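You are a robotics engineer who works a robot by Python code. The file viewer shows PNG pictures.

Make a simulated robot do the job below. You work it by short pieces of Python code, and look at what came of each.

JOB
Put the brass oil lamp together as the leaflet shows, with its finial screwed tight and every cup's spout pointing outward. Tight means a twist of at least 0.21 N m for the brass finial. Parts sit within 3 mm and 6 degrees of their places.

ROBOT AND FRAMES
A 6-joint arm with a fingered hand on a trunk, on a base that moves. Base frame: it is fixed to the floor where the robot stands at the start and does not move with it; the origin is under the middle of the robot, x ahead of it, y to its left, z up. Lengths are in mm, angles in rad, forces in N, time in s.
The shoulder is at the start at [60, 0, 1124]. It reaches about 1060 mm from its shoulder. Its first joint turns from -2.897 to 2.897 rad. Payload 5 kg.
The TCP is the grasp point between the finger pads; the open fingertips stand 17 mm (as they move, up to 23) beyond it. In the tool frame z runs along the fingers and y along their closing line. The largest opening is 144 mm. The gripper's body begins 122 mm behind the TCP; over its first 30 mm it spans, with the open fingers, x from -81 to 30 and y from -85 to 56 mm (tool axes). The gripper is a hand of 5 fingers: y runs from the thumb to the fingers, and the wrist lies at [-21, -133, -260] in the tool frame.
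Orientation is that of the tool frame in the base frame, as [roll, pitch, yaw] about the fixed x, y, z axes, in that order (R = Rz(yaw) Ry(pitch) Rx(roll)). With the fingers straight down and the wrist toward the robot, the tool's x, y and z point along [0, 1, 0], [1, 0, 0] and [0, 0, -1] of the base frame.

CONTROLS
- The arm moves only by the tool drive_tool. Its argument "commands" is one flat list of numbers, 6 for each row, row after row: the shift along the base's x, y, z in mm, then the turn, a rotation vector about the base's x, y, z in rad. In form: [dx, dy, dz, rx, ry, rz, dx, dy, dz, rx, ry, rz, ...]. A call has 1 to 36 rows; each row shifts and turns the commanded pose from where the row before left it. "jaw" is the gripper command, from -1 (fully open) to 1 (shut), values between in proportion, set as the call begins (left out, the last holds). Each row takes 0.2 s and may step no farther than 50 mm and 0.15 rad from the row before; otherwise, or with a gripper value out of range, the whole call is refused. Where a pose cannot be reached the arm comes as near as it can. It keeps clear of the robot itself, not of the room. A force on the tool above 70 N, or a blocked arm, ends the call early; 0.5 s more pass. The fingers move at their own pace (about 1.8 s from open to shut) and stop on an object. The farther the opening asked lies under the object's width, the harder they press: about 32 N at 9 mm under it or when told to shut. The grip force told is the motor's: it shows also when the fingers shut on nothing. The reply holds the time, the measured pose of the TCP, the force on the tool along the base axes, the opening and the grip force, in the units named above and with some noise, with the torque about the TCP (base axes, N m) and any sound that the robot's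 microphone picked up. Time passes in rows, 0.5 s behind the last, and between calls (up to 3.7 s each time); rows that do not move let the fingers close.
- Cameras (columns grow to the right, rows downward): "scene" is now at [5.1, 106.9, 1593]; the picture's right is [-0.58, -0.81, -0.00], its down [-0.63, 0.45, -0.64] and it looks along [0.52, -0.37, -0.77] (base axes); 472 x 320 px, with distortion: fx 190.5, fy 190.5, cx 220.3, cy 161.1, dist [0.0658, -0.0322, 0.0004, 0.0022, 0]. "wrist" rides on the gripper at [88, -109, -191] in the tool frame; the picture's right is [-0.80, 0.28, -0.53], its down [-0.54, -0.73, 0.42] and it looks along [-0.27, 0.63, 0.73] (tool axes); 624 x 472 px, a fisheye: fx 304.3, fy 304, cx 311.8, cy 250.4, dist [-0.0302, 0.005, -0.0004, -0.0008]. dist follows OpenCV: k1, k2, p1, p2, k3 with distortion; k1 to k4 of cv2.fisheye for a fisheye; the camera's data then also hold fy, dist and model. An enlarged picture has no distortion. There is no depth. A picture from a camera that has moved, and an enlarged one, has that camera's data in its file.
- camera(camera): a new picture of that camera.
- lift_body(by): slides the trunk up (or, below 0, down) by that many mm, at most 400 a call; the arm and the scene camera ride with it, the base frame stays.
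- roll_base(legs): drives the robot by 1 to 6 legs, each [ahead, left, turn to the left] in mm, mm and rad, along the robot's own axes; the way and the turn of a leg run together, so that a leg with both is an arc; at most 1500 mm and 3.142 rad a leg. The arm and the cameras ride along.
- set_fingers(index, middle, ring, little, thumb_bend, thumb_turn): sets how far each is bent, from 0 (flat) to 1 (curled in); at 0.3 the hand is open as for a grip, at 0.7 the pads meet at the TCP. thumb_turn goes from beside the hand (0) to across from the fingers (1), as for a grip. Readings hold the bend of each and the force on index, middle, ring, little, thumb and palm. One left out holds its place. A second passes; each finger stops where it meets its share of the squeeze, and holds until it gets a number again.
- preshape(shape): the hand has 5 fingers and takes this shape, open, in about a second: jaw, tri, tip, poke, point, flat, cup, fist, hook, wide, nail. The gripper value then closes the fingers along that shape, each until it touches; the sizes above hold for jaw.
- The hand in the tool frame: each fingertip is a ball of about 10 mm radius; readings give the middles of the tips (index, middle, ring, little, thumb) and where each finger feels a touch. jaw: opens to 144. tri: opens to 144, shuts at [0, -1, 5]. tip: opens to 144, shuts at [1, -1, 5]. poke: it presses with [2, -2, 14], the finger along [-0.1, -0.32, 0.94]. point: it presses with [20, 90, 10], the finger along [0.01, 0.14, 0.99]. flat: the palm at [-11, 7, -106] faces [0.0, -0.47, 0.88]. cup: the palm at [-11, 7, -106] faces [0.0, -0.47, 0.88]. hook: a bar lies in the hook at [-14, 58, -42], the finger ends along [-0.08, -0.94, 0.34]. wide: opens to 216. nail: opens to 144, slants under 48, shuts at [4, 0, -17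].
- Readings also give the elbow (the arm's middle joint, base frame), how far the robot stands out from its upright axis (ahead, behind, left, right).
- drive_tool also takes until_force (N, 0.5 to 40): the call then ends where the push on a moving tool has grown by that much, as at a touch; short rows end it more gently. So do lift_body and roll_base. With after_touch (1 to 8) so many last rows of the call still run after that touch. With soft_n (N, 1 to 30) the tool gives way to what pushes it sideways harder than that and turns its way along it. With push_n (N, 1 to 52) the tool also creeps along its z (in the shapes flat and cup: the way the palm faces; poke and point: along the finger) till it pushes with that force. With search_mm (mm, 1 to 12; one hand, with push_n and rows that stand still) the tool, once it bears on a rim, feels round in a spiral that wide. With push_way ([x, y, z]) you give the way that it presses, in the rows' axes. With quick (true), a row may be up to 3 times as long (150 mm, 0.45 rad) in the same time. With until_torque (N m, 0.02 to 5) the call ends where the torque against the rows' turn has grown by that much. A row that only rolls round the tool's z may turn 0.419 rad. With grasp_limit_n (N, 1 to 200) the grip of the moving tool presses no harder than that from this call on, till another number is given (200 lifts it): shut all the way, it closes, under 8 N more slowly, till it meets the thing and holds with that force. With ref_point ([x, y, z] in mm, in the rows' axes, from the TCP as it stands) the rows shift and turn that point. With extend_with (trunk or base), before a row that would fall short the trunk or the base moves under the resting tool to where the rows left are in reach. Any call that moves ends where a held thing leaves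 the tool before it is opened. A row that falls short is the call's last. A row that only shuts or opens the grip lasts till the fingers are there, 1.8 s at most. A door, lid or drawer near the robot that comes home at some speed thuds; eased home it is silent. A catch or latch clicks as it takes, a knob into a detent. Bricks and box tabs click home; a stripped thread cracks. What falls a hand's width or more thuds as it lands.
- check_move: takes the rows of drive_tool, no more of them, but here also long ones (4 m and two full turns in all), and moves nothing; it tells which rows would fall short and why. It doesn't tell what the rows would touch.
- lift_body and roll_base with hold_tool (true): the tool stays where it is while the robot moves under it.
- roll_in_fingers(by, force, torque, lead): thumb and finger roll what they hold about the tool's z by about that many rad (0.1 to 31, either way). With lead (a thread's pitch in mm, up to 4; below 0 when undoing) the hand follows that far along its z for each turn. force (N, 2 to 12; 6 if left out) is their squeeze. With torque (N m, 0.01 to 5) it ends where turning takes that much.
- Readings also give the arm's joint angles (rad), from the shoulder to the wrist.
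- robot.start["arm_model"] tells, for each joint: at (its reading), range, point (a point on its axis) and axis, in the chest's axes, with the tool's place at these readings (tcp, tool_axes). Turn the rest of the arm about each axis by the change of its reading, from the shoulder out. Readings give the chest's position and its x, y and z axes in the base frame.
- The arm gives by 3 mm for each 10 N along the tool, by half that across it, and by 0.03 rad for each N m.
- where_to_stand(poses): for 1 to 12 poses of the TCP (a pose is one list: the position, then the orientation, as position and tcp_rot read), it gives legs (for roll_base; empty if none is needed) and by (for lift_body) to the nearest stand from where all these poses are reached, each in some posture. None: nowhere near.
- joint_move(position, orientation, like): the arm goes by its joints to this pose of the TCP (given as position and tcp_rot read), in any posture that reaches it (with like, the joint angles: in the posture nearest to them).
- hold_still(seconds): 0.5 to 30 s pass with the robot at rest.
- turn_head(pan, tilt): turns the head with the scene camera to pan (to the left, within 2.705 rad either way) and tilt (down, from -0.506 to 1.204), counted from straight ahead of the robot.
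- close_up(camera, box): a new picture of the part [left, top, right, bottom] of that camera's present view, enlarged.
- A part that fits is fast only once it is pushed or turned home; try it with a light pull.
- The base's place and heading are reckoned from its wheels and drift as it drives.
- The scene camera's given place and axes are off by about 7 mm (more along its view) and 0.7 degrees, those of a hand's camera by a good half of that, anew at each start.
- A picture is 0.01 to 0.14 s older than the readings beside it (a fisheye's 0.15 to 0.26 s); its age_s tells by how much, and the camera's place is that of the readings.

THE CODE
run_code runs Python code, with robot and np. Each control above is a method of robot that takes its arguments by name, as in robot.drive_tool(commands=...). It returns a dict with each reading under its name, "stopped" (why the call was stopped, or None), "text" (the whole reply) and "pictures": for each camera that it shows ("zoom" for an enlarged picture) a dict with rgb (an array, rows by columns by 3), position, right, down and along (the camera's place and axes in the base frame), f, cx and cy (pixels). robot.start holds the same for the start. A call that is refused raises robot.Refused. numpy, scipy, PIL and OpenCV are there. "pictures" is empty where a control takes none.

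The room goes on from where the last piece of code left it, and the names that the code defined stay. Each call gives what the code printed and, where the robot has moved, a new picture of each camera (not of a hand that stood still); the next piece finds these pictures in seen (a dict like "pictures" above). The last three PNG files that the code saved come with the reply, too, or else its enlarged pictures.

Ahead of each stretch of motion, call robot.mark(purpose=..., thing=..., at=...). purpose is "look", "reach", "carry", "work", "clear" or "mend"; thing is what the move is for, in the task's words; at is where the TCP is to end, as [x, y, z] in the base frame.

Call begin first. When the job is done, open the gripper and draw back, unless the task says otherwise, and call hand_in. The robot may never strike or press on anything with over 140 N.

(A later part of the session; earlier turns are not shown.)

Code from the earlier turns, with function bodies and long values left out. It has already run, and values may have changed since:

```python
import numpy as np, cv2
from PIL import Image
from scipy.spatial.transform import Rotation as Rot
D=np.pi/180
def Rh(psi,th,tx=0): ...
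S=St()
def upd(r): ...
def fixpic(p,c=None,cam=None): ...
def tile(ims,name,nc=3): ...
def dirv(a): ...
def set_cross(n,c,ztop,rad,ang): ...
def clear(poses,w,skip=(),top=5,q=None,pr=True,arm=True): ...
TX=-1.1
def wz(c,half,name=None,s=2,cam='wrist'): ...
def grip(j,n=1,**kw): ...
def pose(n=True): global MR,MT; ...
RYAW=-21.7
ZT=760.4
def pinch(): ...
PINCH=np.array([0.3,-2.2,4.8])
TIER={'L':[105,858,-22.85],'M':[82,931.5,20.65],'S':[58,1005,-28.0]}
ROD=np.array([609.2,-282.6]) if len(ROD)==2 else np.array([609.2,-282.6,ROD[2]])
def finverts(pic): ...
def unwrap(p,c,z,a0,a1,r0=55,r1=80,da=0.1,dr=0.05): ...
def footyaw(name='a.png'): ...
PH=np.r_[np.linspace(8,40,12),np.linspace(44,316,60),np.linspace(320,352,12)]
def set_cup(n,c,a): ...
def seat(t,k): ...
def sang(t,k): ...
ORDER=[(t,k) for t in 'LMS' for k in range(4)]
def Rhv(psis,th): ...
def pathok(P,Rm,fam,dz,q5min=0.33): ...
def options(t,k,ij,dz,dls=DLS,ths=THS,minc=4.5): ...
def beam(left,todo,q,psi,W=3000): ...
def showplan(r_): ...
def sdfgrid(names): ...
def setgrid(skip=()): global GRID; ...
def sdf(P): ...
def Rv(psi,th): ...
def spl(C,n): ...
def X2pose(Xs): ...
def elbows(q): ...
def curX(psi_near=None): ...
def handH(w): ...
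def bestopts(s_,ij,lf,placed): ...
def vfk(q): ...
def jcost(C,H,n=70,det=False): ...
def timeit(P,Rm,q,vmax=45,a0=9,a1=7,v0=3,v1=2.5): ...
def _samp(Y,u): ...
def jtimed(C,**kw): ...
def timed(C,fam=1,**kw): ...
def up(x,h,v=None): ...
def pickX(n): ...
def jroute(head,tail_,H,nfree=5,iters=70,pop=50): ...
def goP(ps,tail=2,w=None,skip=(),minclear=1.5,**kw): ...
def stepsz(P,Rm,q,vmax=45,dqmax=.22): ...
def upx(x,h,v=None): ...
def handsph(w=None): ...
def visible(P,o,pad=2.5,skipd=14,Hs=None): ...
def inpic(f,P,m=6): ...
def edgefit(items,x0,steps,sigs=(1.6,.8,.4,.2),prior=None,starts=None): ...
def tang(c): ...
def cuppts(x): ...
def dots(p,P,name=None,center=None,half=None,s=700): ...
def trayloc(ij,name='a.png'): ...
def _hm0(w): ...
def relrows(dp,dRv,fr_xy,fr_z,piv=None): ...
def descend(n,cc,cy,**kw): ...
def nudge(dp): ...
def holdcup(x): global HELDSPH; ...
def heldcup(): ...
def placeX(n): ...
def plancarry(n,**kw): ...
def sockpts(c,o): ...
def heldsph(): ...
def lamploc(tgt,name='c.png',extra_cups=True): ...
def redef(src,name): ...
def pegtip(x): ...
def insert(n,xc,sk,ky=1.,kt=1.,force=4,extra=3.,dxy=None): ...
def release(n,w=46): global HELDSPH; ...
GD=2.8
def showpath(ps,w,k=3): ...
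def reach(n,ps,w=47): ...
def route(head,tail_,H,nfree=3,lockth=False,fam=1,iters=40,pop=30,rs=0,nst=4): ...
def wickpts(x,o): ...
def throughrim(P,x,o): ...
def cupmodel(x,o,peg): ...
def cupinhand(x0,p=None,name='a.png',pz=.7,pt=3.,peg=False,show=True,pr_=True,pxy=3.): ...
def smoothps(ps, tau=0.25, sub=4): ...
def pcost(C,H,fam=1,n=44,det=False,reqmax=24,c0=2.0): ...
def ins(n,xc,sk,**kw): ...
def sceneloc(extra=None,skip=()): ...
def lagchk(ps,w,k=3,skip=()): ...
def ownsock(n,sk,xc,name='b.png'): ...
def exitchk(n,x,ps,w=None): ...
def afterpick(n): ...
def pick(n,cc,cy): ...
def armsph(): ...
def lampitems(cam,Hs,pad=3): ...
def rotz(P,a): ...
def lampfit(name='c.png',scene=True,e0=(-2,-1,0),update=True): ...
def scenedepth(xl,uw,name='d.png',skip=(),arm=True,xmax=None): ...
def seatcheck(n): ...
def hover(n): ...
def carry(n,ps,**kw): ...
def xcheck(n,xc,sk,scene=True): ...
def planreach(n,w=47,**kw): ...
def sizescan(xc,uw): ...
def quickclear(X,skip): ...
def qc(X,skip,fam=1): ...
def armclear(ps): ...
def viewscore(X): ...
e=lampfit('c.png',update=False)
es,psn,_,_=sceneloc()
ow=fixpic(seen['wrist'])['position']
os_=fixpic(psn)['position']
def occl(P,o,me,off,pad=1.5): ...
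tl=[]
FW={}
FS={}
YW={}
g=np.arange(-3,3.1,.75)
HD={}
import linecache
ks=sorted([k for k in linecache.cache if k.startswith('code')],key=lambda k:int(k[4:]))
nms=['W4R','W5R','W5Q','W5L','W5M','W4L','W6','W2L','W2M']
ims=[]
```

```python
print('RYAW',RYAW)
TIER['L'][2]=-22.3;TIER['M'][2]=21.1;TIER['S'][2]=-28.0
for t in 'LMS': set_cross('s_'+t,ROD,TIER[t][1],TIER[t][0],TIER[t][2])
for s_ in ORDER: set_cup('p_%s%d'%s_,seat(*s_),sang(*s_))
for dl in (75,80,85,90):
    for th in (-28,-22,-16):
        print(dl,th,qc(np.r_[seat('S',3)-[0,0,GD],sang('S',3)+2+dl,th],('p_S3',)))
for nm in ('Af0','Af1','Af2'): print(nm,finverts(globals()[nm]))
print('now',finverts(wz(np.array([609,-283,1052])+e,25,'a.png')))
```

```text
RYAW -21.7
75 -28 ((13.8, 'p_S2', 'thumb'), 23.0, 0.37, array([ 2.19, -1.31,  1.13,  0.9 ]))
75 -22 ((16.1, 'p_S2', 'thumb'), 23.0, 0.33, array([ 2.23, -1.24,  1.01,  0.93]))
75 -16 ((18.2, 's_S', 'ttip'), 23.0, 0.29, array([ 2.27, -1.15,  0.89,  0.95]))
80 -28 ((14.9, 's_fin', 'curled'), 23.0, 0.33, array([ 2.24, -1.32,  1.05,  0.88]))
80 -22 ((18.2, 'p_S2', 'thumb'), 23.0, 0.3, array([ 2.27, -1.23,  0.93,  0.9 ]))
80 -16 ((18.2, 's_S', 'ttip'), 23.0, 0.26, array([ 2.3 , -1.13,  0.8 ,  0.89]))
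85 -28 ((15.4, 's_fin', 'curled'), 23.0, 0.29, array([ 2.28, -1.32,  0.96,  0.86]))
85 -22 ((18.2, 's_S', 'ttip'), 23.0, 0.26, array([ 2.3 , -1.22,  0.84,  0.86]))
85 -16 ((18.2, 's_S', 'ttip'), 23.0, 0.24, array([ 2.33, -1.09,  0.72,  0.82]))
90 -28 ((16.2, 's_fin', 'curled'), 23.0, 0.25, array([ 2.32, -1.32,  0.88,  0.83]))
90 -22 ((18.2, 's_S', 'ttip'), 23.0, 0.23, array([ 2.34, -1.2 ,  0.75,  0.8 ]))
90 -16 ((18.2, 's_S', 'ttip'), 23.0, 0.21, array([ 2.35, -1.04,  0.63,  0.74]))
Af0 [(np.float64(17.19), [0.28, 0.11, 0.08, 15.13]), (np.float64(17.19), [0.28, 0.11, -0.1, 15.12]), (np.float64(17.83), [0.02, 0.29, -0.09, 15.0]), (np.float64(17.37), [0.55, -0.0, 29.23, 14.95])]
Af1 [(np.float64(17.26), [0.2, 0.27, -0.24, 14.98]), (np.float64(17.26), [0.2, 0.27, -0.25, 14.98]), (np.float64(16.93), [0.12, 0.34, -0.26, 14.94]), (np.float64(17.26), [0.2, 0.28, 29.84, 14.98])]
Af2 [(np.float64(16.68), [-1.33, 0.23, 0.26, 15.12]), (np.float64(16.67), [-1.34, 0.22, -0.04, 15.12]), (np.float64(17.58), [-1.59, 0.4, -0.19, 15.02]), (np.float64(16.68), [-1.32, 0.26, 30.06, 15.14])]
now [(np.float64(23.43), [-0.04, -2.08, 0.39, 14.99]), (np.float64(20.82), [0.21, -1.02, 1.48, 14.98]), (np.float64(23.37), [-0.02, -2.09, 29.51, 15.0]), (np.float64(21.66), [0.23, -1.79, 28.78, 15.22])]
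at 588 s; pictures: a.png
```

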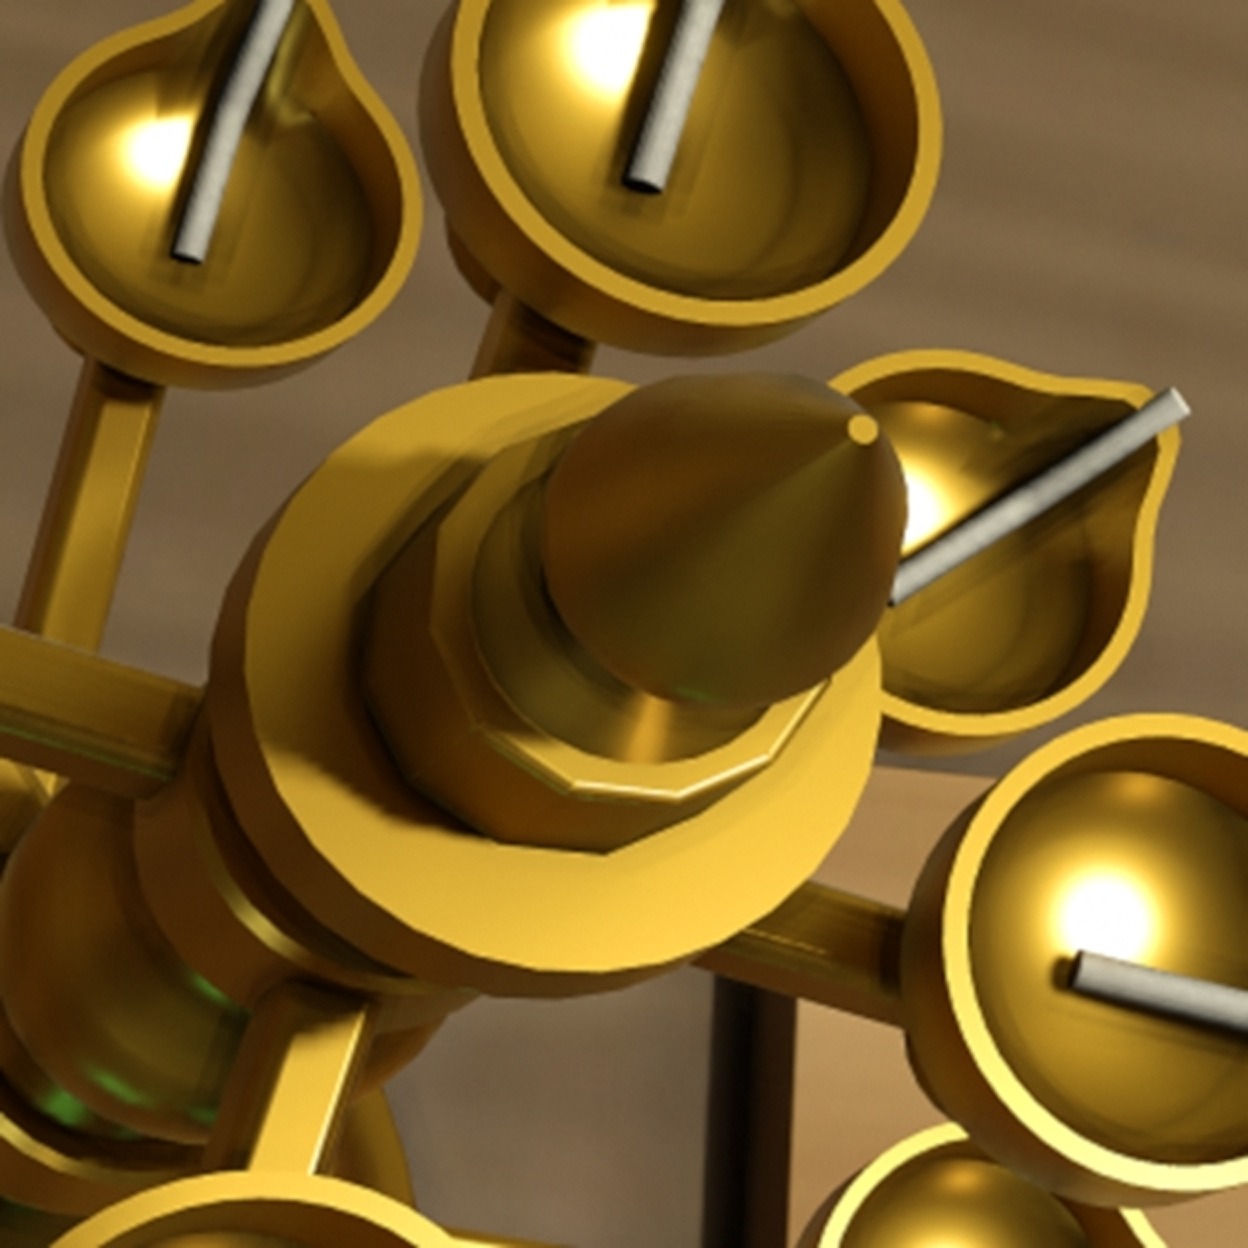

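```python
setgrid();x0=curX(316);xg=np.r_[seat('S',3)-[0,0,GD],360+sang('S',3)+2+80,-22];x1=upx(xg,22);print(x0,x1)
C=route([x0,x0+[2,-1,-6,0,0],x0+[6,-3,-18,0,0]],[upx(x1,24),upx(x1,9),x1],handH(46),nfree=2,iters=40)
ps=timed(C,a0=9,a1=9);showpath(ps,46,1);lagchk(ps,46,k=1)
assert clear(ps,46,pr=False)[0][0]>10
robot.mark(purpose='mend',thing='small cross, turned out of line',at=list(ps[-1][0]))
r=goP(ps,tail=3)
e=lampfit('c.png',update=False);xs=cupinhand(np.r_[seat('S',3)+e,sang('S',3)+2,0,0],pz=.7,pt=.7,pxy=1);print(xs[:3]-[0,0,GD]-pinch())
```

```text
[ 525.17 -305.1  1205.39  316.49   -8.02] [ 581.97 -333.81 1041.7   324.    -22.  ]
[np.float64(6.0), np.float64(6.0), np.float64(6.1), np.float64(6.2)] 6.0 {'L': 5.7, 'pen': 0.0, 'sm': 0.3, 'viol': 0.0, 'marg': 0.32, 'q5': (0.97, 1.3), 'zmax': 1205, 'arm': 23}
[ 525. -305. 1205.] -43 (122.1, 's_fin', 'itip', 0)
[ 527. -306. 1199.] -43 (116.5, 's_fin', 'itip', 0)
[ 532. -309. 1186.] -43 (104.5, 's_fin', 'itip', 0)
[ 540. -313. 1166.] -42 (87.3, 's_fin', 'itip', 0)
[ 552. -318. 1140.] -40 (67.6, 's_fin', 'itip', 0)
[ 565. -325. 1108.] -38 (51.3, 's_fin', 'itip', 0)
[ 575. -330. 1082.] -37 (44.4, 's_fin', 'ttip', 0)
[ 581. -333. 1061.] -36 (31.4, 'p_S3', 'itip', 0)
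[ 582. -334. 1048.] -36 (18.4, 'p_S3', 'ttip', 0)
[ 582. -334. 1042.] -36 (13.0, 'p_S3', 'ttip', 0)
lag [(14.1, 'p_S3', 'ttip', 10), (29.0, 's_cap', 'ttip', 10), (30.0, 's_fin', 'curled', 10), (33.2, 'p_S2', 'ttip', 10)]
t 590.3 rows 12 smin 0.34 err [1.97 0.05 0.89] [ 0.16 -0.    0.06] F [0.07, 0.33, 0.12] w 45.6 ff 0.0 0.0 q [-0.24 -0.1   0.    2.23 -1.19  0.97  0.81] stop: None []
wrist ['L0', 'L1', 'L2', 'L3', 'M0', 'M1', 'M2', 'S0', 'S1', 'S2', 'S3'] scene ['L1', 'L2', 'L3', 'M1', 'M2', 'S1', 'S2'] e [ 0.88 -0.87  2.16] headings [-0.07  0.08  0.08] scene off [ 0.22 -0.57]
cup [ 582.42 -334.64 1024.97 -115.78    0.21   -0.11] score 1.84 n 151
[ -1.52  -0.89 -20.41]
at 590 s; pictures: scene, wrist, c.png, a.png
```

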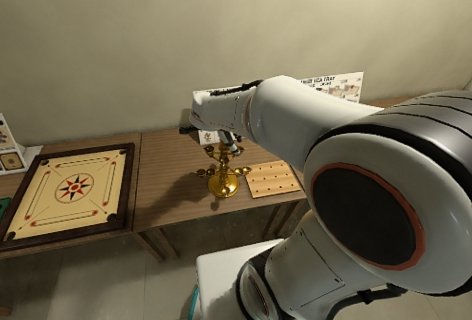

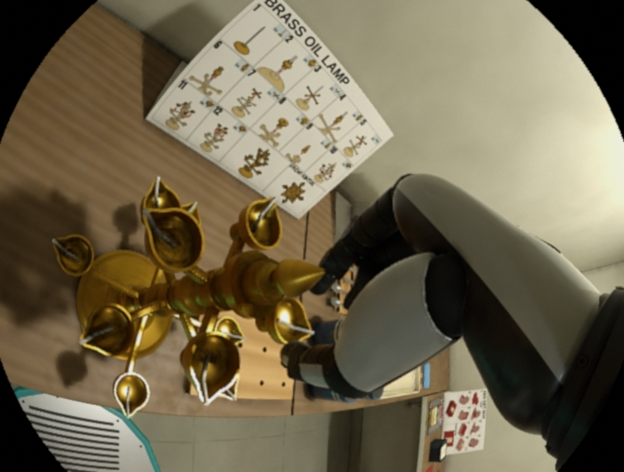

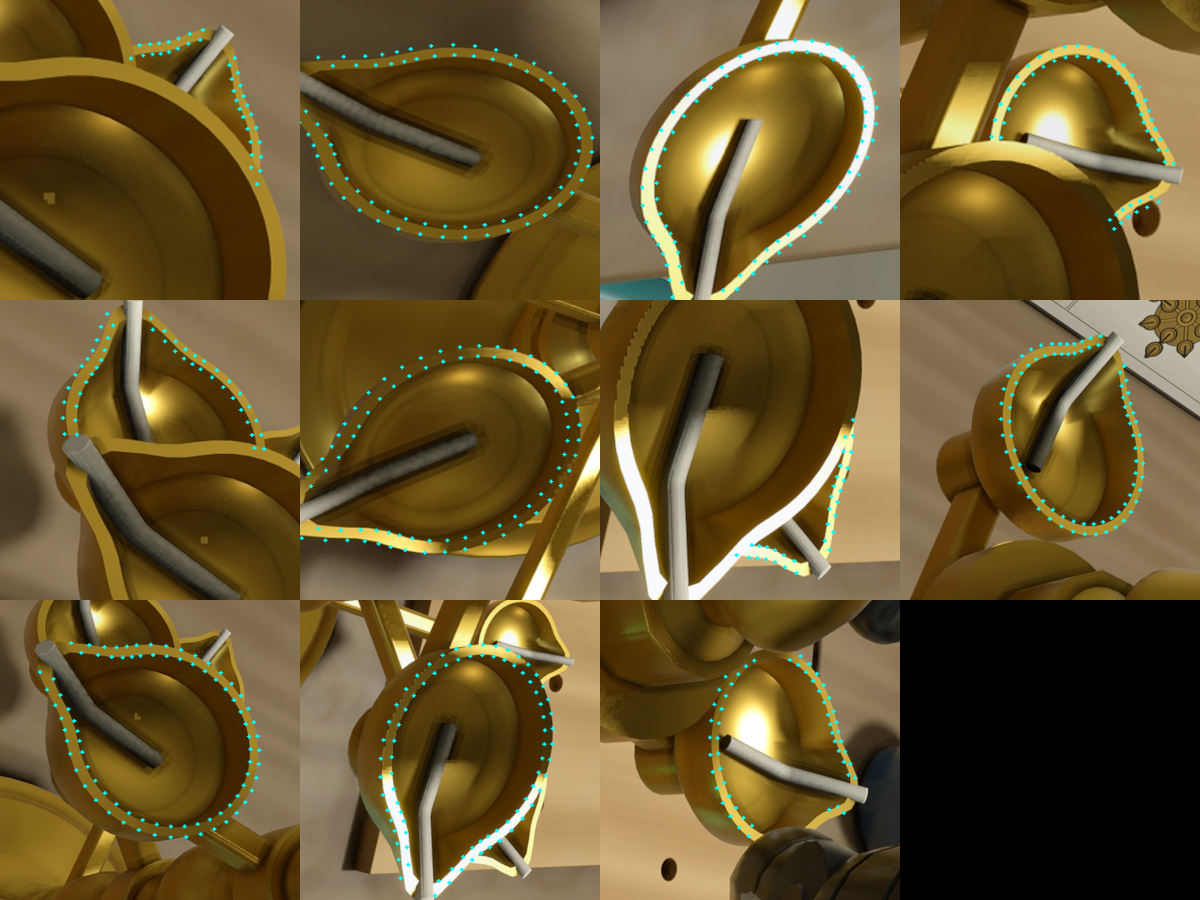

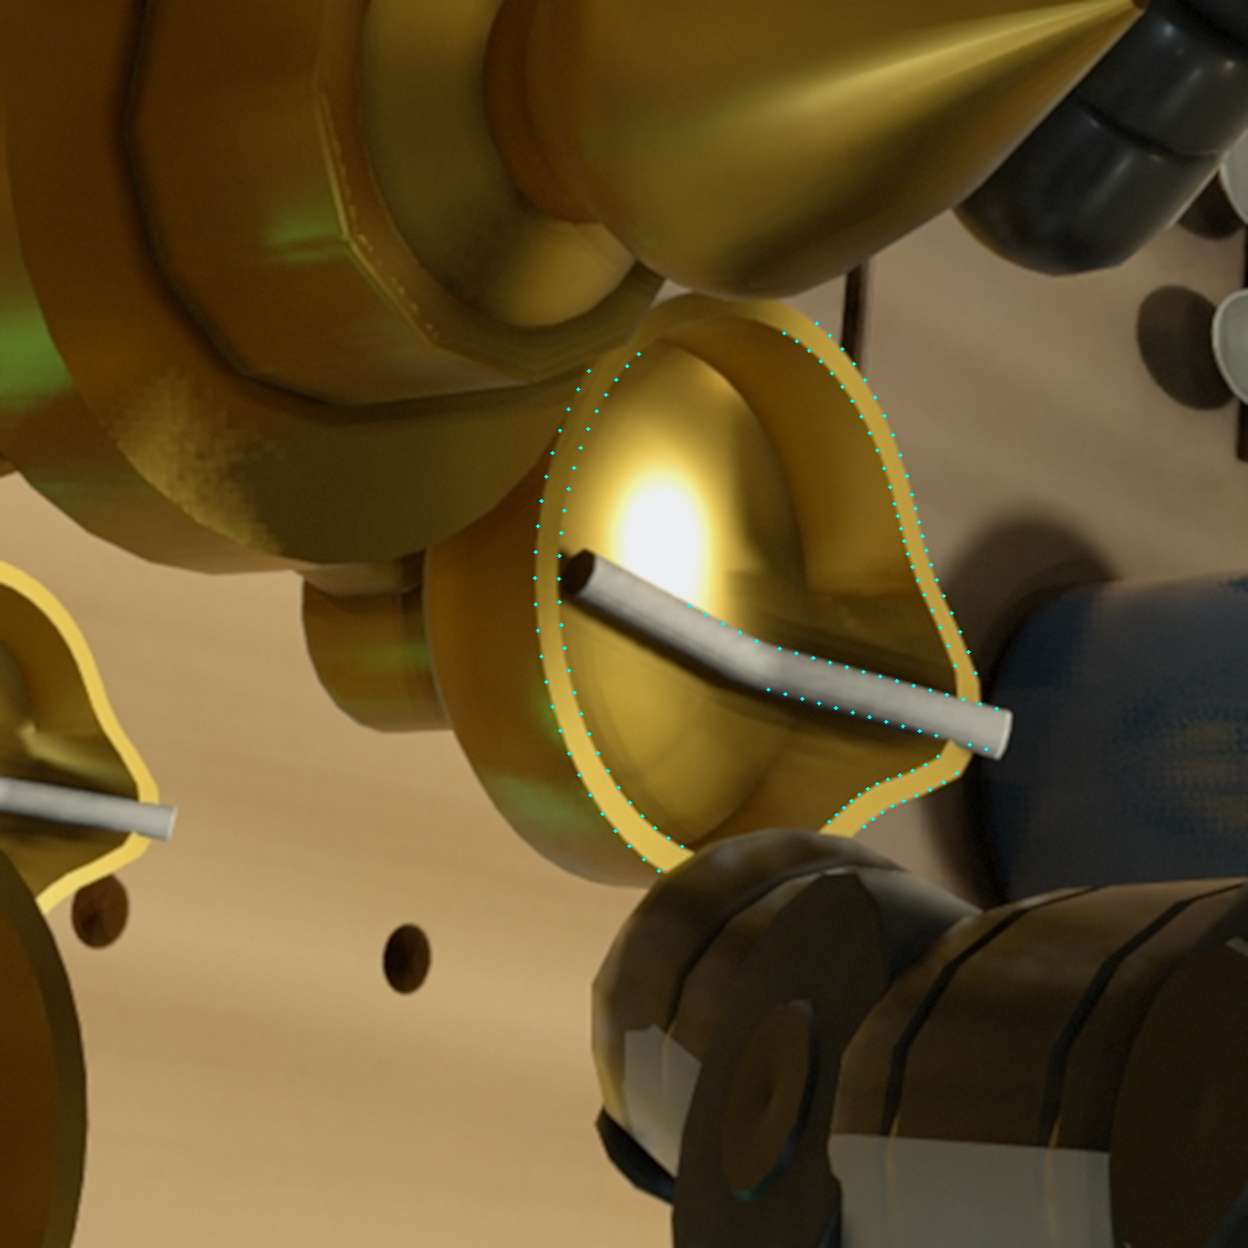

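```python
def heads(guess=None,pr=True):
    """headings of the three crosses from the cups' rims in the scene camera"""
    o=fixpic(robot.camera(camera='scene')['pictures']['scene'])['position'];Hs=np.vstack([handsph(),armsph()]);C_={};g=np.arange(-3,3.1,.75);Y_={}
    for s_ in ORDER:
        c=seat(*s_);xx=np.r_[c,YAW[s_]+TIER[s_[0]][2],0,0];P,_=cupmodel(xx,o,False);m=occl(P,o,s_,np.zeros(3))&visible(P,o,pad=3,Hs=Hs,skipd=400-150);m[2*len(PH):2*len(PH)+48]&=throughrim(P[2*len(PH):2*len(PH)+48],xx,o)
        if m.sum()<90: continue
        p=wz(c,70,cam='scene');fn=lambda y:(lambda a:(a[0][m],a[1][m]))(cupmodel(xx+[y[0],y[1],0,y[2],0,0],o,False))
        y,s=edgefit([(p,fn)],np.zeros(3),[.3,.3,1.],sigs=(.5,.4),starts=[(a,b,c_) for a in g for b in g for c_ in(-2,0,2)]);C_[s_]=c[:2]+y[:2];Y_[s_]=xx[3]+y[2]
    out={}
    for t in 'LMS':
        ks=[k for k in range(4) if (t,k) in C_]
        if len(ks)<2: continue
        z=np.array([C_[t,k][0]+1j*C_[t,k][1] for k in ks]);w_=np.exp(1j*np.pi/2*np.array(ks));so=np.linalg.lstsq(np.c_[np.ones(len(ks)),w_],z,rcond=None)[0];h=np.degrees(np.angle(so[1]));out[t]=h
        if pr: print(t,ks,'heading %.2f'%h,'radius %.1f'%abs(so[1]),'centre %.1f %.1f'%(so[0].real,so[0].imag),'azimuths',[round(float(np.degrees(np.angle((z[i]-(609.6-282.9j))/w_[i]))),2) for i in range(len(ks))],'spouts',[round(float((Y_[t,k]-h-90*k+180)%360-180),1) for k in ks])
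    return out
YAW={s_:(YW[s_,'wrist']-TIER[s_[0]][2]) for s_ in ORDER}
dp=xs[:3]-[0,0,GD+.3]-pinch();dRv=Rot.from_matrix(Rh(xs[3]+80,-22,TX)@S.R.T).as_rotvec()
robot.mark(purpose='mend',thing='small cross, turned out of line',at=list(S.p+dp))
r=goP(relrows(dp,dRv,[.45,.9,1,1,1,1],[.08,.25,.47,.69,.88,1]),tail=2,until_force=3);assert not r['stopped']
e=lampfit(None,update=False);xs=cupinhand(np.r_[seat('S',3)+e,sang('S',3)+2,0,0],pz=.7,pt=.7,pxy=1);d=xs[:3]-[0,0,GD]-pinch();print('left over',d)
H0=heads();F0=wz(np.array([609,-283,1052])+e,25,'b.png');print(finverts(F0))
```

```text
t 592.1 rows 8 smin 0.33 err [ 1.57  1.39 -0.41] [ 0.25 -0.11 -0.06] F [0.05, 0.28, 0.1] w 45.6 ff 0.1 0.0 q [-0.24 -0.07  0.    2.26 -1.22  0.93  0.88] stop: None []
wrist ['L1', 'L2', 'L3', 'M0', 'M1', 'S0', 'S1', 'S2', 'S3'] scene ['L1', 'L2', 'M1', 'M2', 'S1', 'S2'] e [ 0.86 -0.38  0.81] headings [-0.    0.16  0.12] scene off [ 0.28 -0.68]
cup [ 582.57 -334.13 1023.59 -115.75    0.18   -0.03] score 1.86 n 160
left over [ 0.06 -0.85  0.  ]
L [1, 2] heading -22.47 radius 104.8 centre 608.7 -283.0 azimuths [-22.03, -22.22] spouts [-0.3, 2.0]
M [1, 2] heading 21.36 radius 82.2 centre 609.6 -283.7 azimuths [21.55, 21.86] spouts [-2.6, -0.1]
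S [1, 2] heading -27.56 radius 58.1 centre 610.7 -283.3 azimuths [-28.66, -27.69] spouts [-1.3, 1.4]
[(np.float64(16.03), [0.41, 0.35, -0.67, 14.97]), (np.float64(16.03), [0.41, 0.35, -0.67, 14.97]), (np.float64(15.56), [0.33, 0.36, -1.25, 14.98]), (np.float64(14.39), [0.13, 0.14, 28.61, 14.93])]
at 592 s; pictures: scene, wrist, a.png, b.png
```

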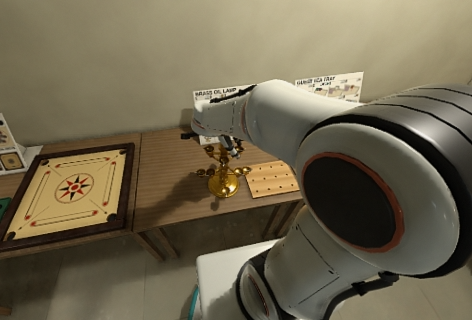

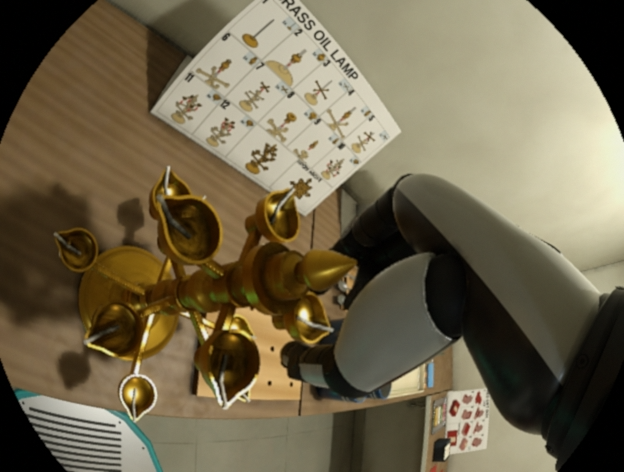

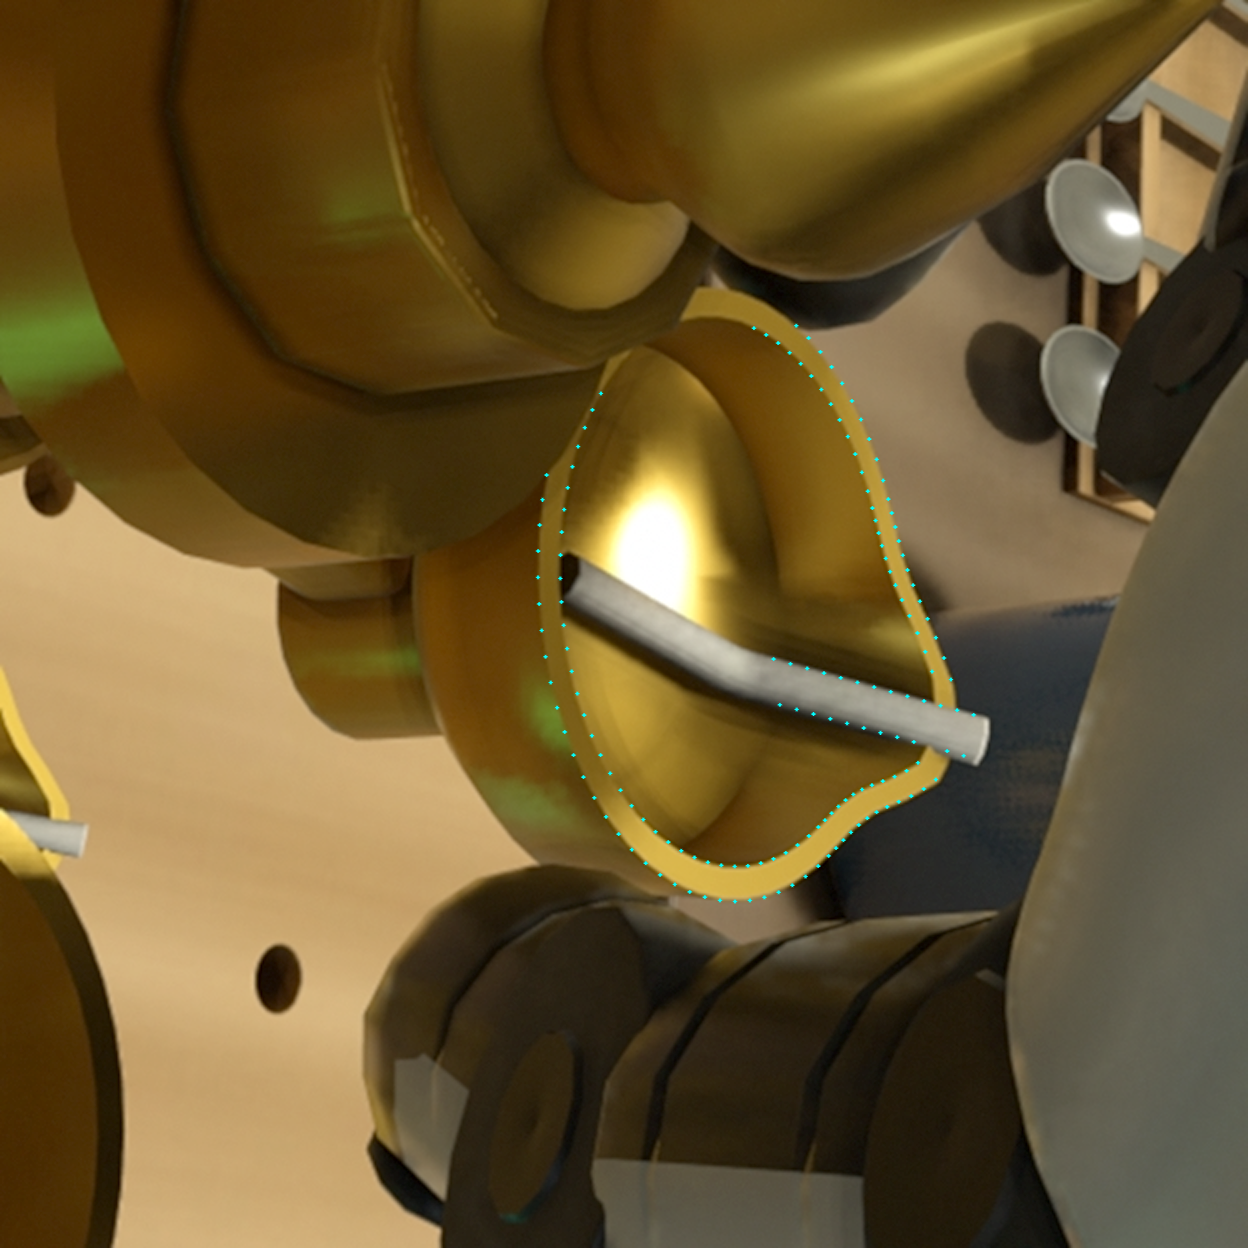

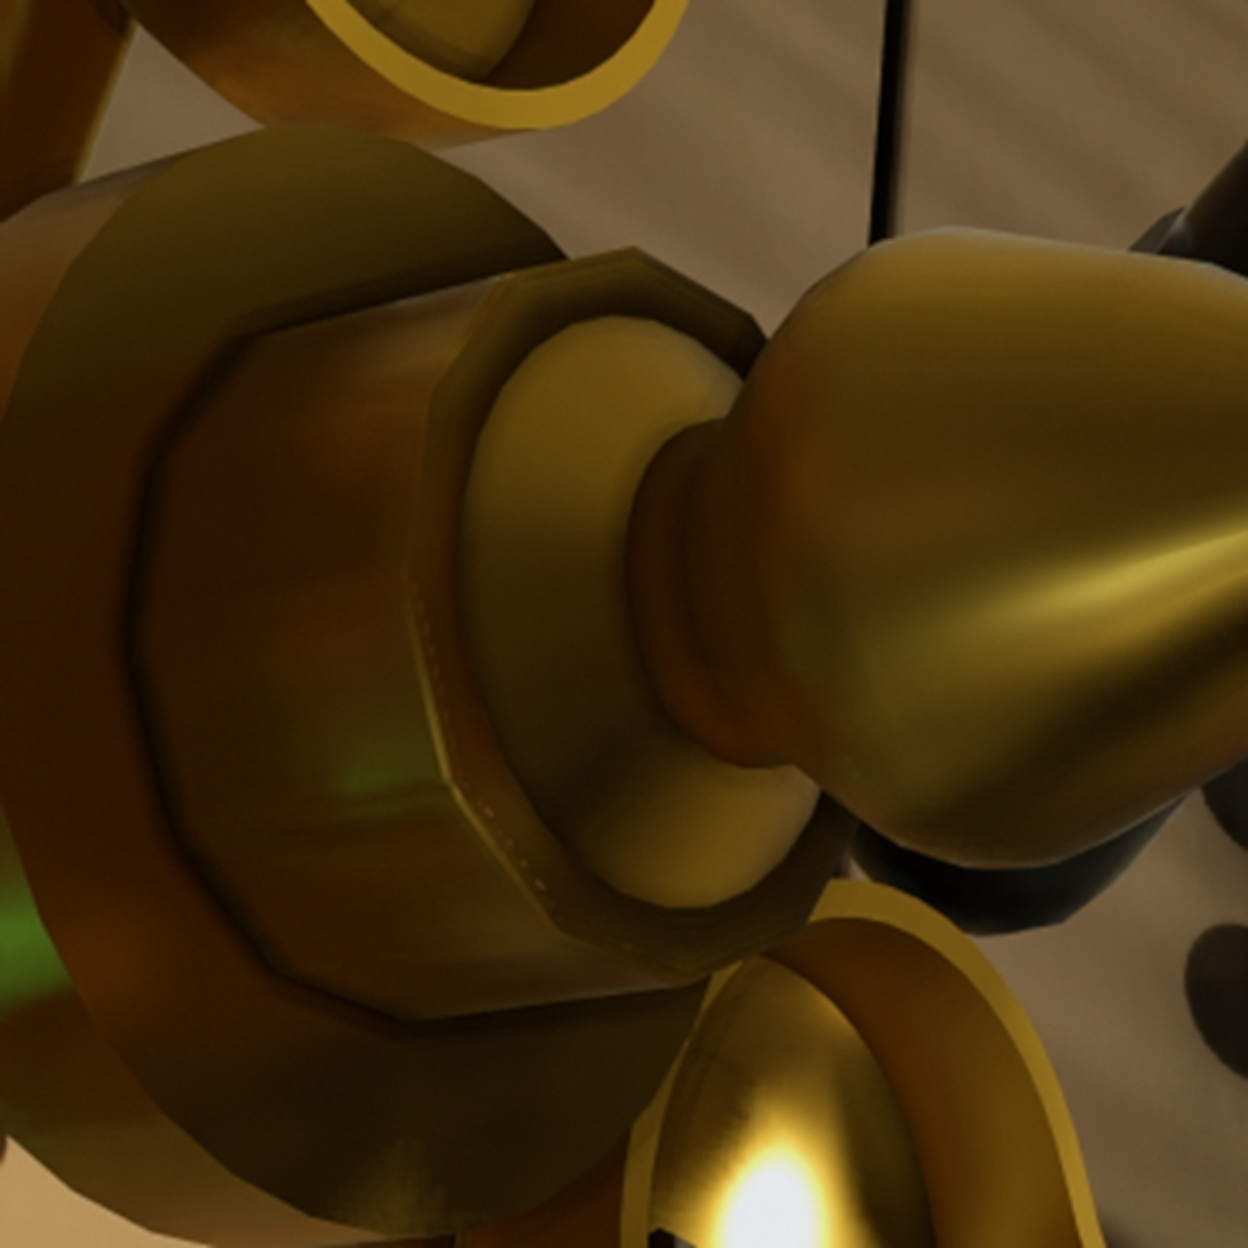

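```python
r=grip(1,3,grasp_limit_n=10);pose();p0=pinch().copy();print(r['mean force'])
assert min(r['finger forces'][0],r['finger forces'][4])>3
def arc(mm,rot,n,force,az):
    dv=mm*dirv(az+90);c0=pinch().copy();robot.mark(purpose='mend',thing='small cross, turned out of line',at=list(S.p+dv))
    r=robot.drive_tool(commands=list(np.r_[dv/n,0,0,rot*D/n])*n+[0.]*12,until_force=force,ref_point=list(S.R@PINCH));upd(r);pose();S.sum=np.zeros(3);S.offs=[S.p.copy()];S.Rc=S.R.copy()
    print('t',r['time_s'],r['stopped'],'moved',pinch()-c0,'F',r['wrist_force'],r.get('mean force'),r['ft_torque'],'ff',r['finger forces'],'w',r['width'],[l for l in r['text'].split('\n') if 'sound' in l or 'heard' in l]);return r
r=arc(5.5,3.,12,5.5,-116)
TIER['S'][2]=-26;H1=heads();F1=wz(np.array([609,-283,1052])+e,25,'b.png');print(finverts(F1))
```

```text
{'position': [580.8, -332.9, 1025.9], 'tcp_rot': [3.127, 0.382, 0.946], 'wrist_force': [0.7, 0.5, 0.7], 'ft_torque': [0.02, -0.01, 0.0], 'width': 37.3, 'grip_force': 9.5, 'stopped': None}
  tips [0.0, 28.6, 6.6] [-0.3, -29.7, 4.2] ff [7.9, 0.0, 0.1, 0.0, 7.8, 0.0]
[-0.12, 0.11, 0.06]
t 596.8 None moved [ 2.49 -3.68  0.34] F [-3.6, 3.1, -0.2] [-3.69, 2.79, -0.03] [0.03, 0.11, -0.04] ff [6.2, 0.0, 0.0, 0.1, 10.5, 0.1] w 36.8 []
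L [1, 2, 3] heading -22.02 radius 105.2 centre 609.0 -283.2 azimuths [-21.66, -22.01, -22.13] spouts [-0.8, 1.9, 3.4]
M [1, 2] heading 21.84 radius 82.1 centre 609.5 -283.6 azimuths [22.07, 22.3] spouts [-2.8, 0.0]
S [1, 2] heading -26.30 radius 58.2 centre 610.8 -283.3 azimuths [-27.53, -26.44] spouts [-1.4, 1.4]
[(np.float64(16.09), [-0.32, -0.3, -0.84, 15.06]), (np.float64(16.06), [0.0, -0.22, 0.45, 14.93]), (np.float64(16.06), [0.0, -0.22, 0.46, 14.93]), (np.float64(16.42), [-0.47, -0.35, 29.28, 14.98])]
at 597 s; pictures: scene, wrist, b.png
```

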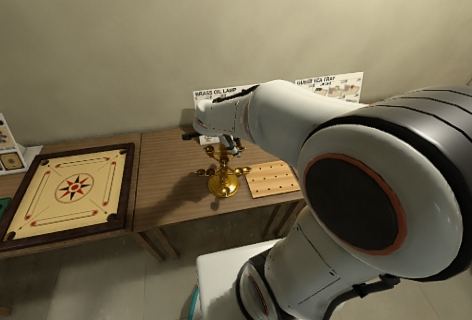

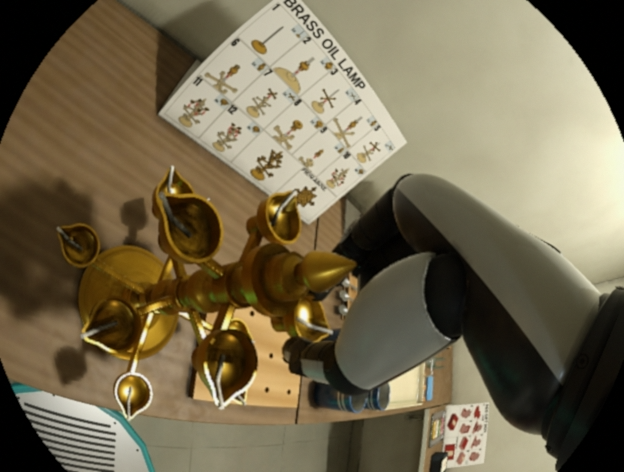

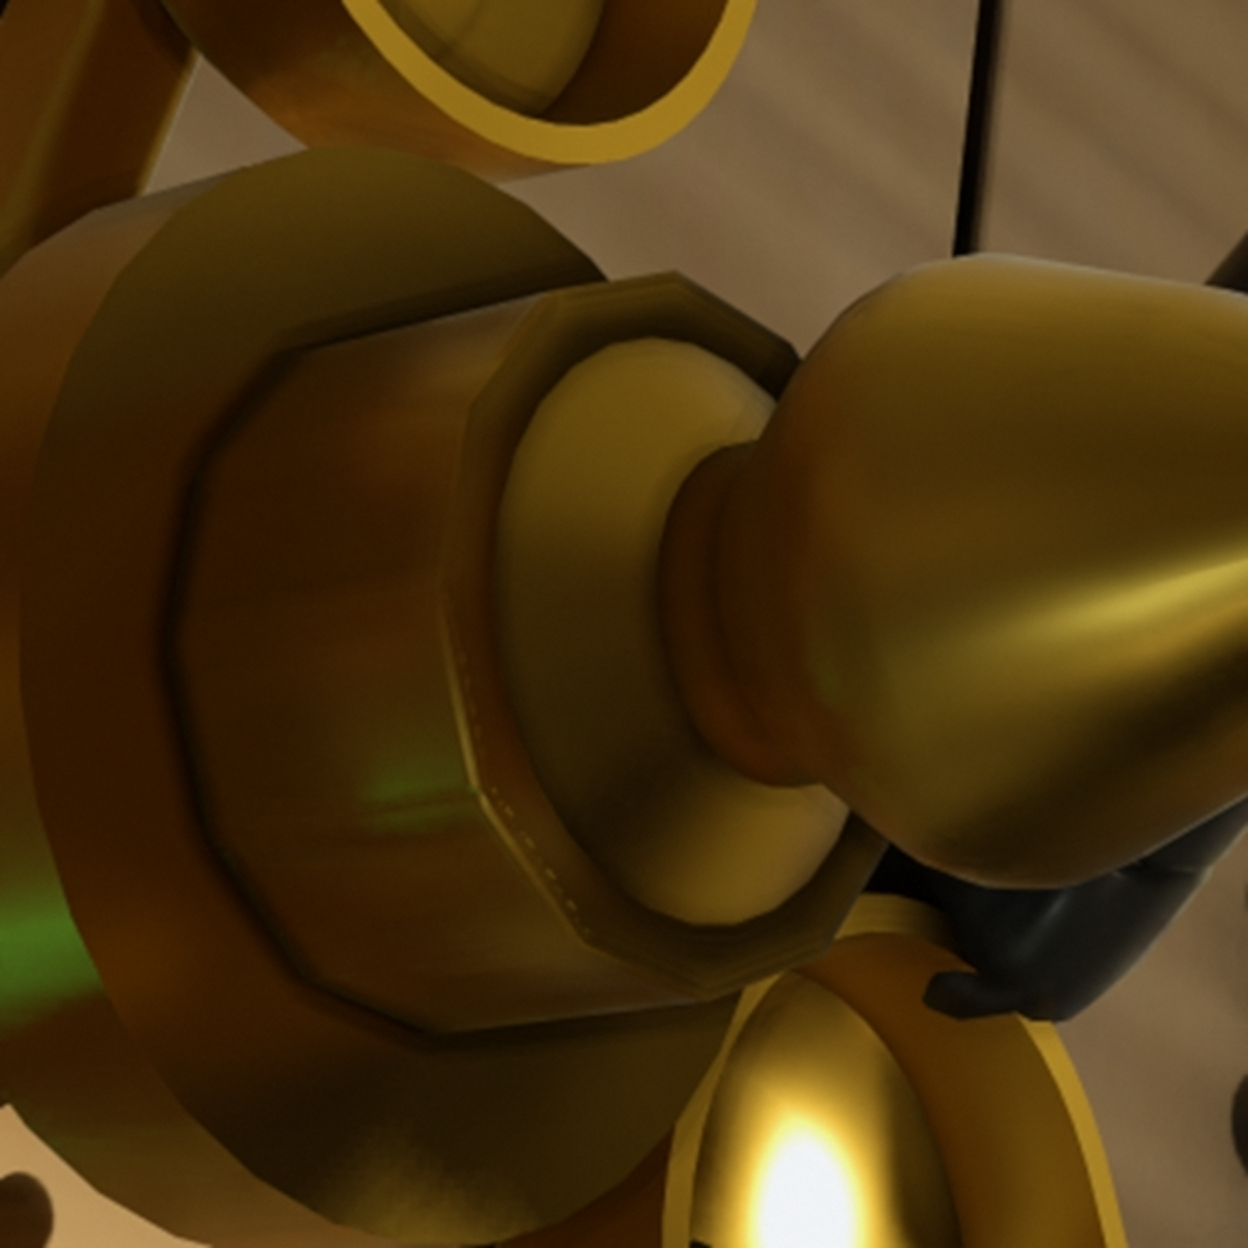

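```python
r=arc(1.8,.5,18,1.8,-115)
H2=heads();F2=wz(np.array([609,-283,1052])+e,25,'b.png');print(finverts(F2))
```

```text
t 601.0 None moved [ 1.76  1.09 -0.79] F [-4.2, 1.4, -0.4] [-3.12, 2.14, -0.36] [0.05, 0.09, -0.03] ff [6.3, 0.0, 0.1, 0.0, 10.1, 0.1] w 36.8 []
L [1, 2, 3] heading -21.40 radius 105.2 centre 609.1 -283.2 azimuths [-21.17, -21.35, -21.42] spouts [-0.5, 2.0, 4.1]
M [1, 2] heading 23.11 radius 82.2 centre 609.8 -283.8 azimuths [23.23, 23.71] spouts [-2.9, -0.1]
S [1, 2] heading -24.92 radius 58.2 centre 610.8 -283.3 azimuths [-26.19, -25.08] spouts [-1.1, 1.6]
[(np.float64(16.02), [-0.15, 0.34, 1.45, 14.95]), (np.float64(16.02), [-0.15, 0.34, 1.46, 14.96]), (np.float64(16.02), [-0.15, 0.33, 1.64, 14.96]), (np.float64(16.48), [-0.07, 0.36, 31.69, 14.99])]
at 601 s; pictures: scene, wrist, b.png
```

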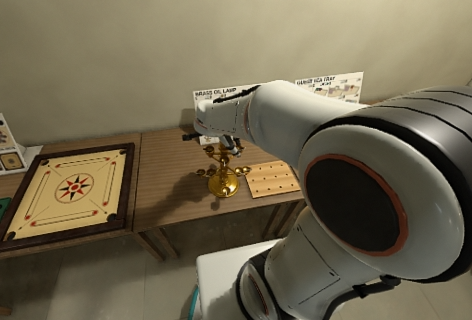

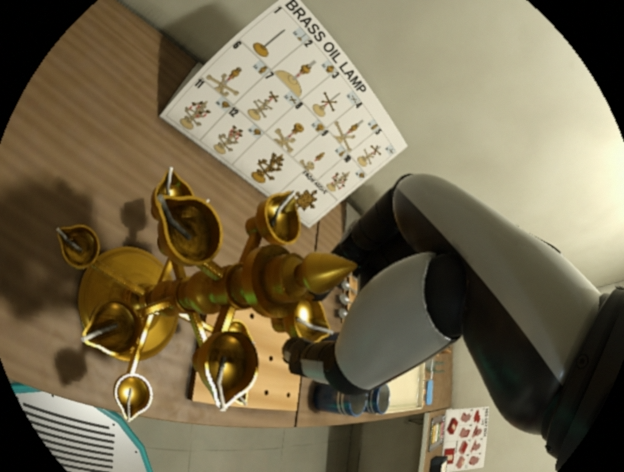

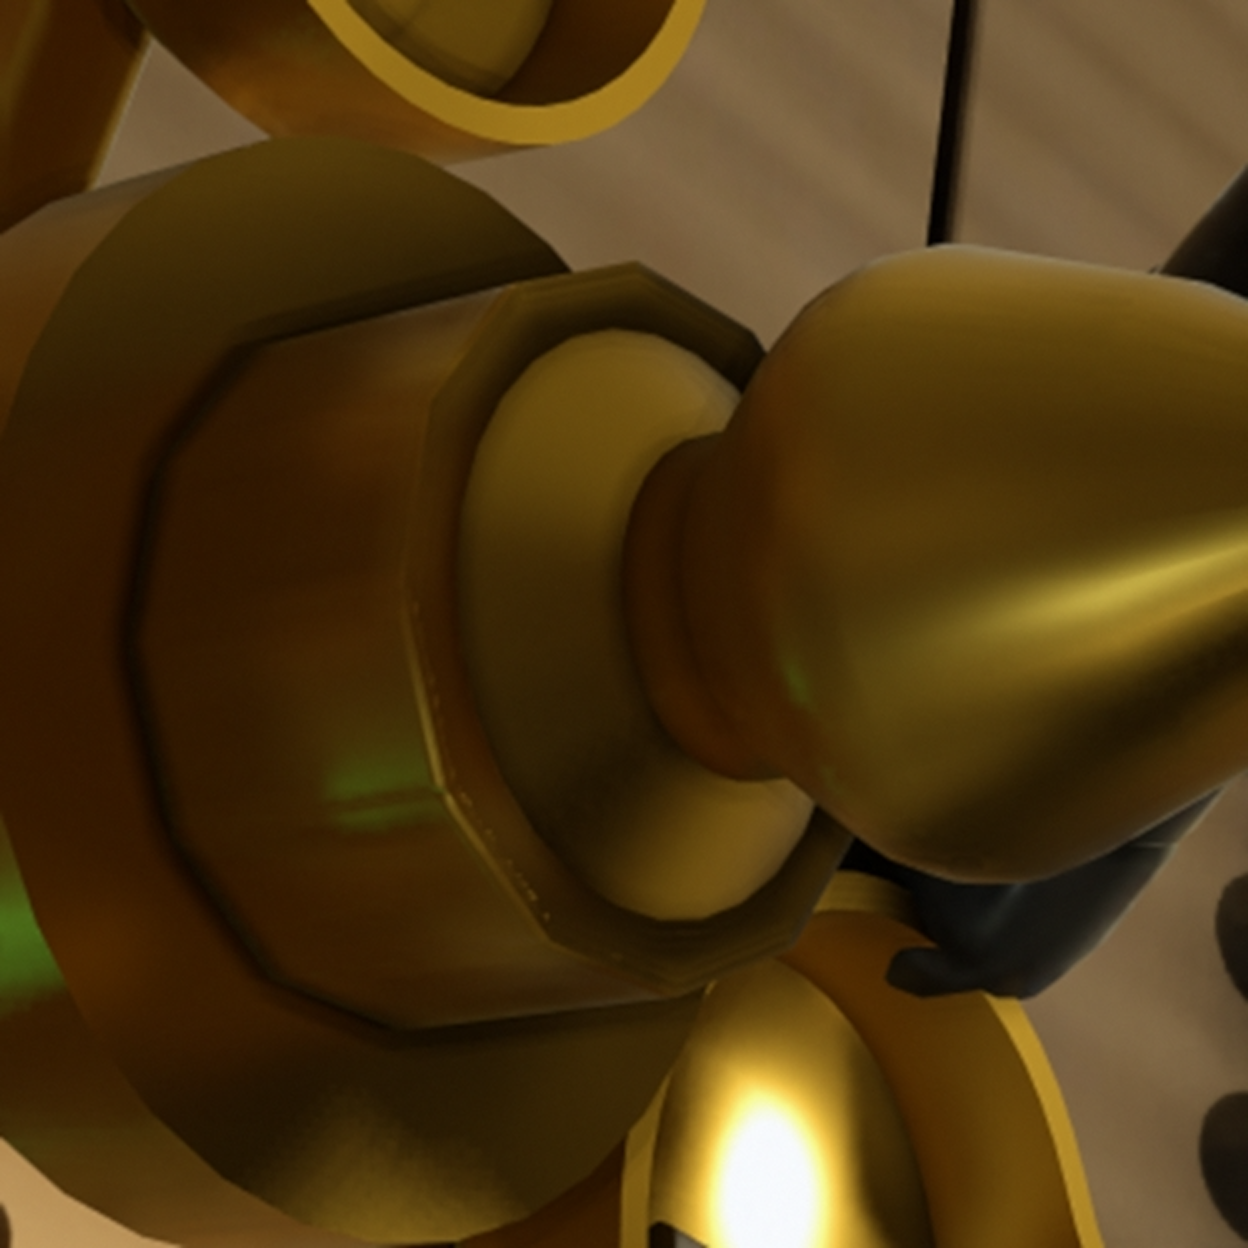

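```python
pn=wz([*ROD[:2],935],140,cam='scene');rowsI=[]
for p in (psn,pn):
    im,a,r_=unwrap(p,ROD,ZT+6,110,250,50,82,0.1,0.12);im=np.ascontiguousarray(np.clip(im.astype(float)*1.3,0,255).astype(np.uint8))
    for t_ in range(110,250,10): cv2.putText(im,str(t_),(int((t_-110)/.1),260),0,.5,(0,255,255))
    rowsI.append(im)
Image.fromarray(np.vstack(rowsI)).save('d.png')
pf=footyaw('a.png');Image.fromarray(pf['rgb']).save('b.png')
```

```text
cam az 102.8875637900915
at 601 s; pictures: d.png, a.png, b.png
```

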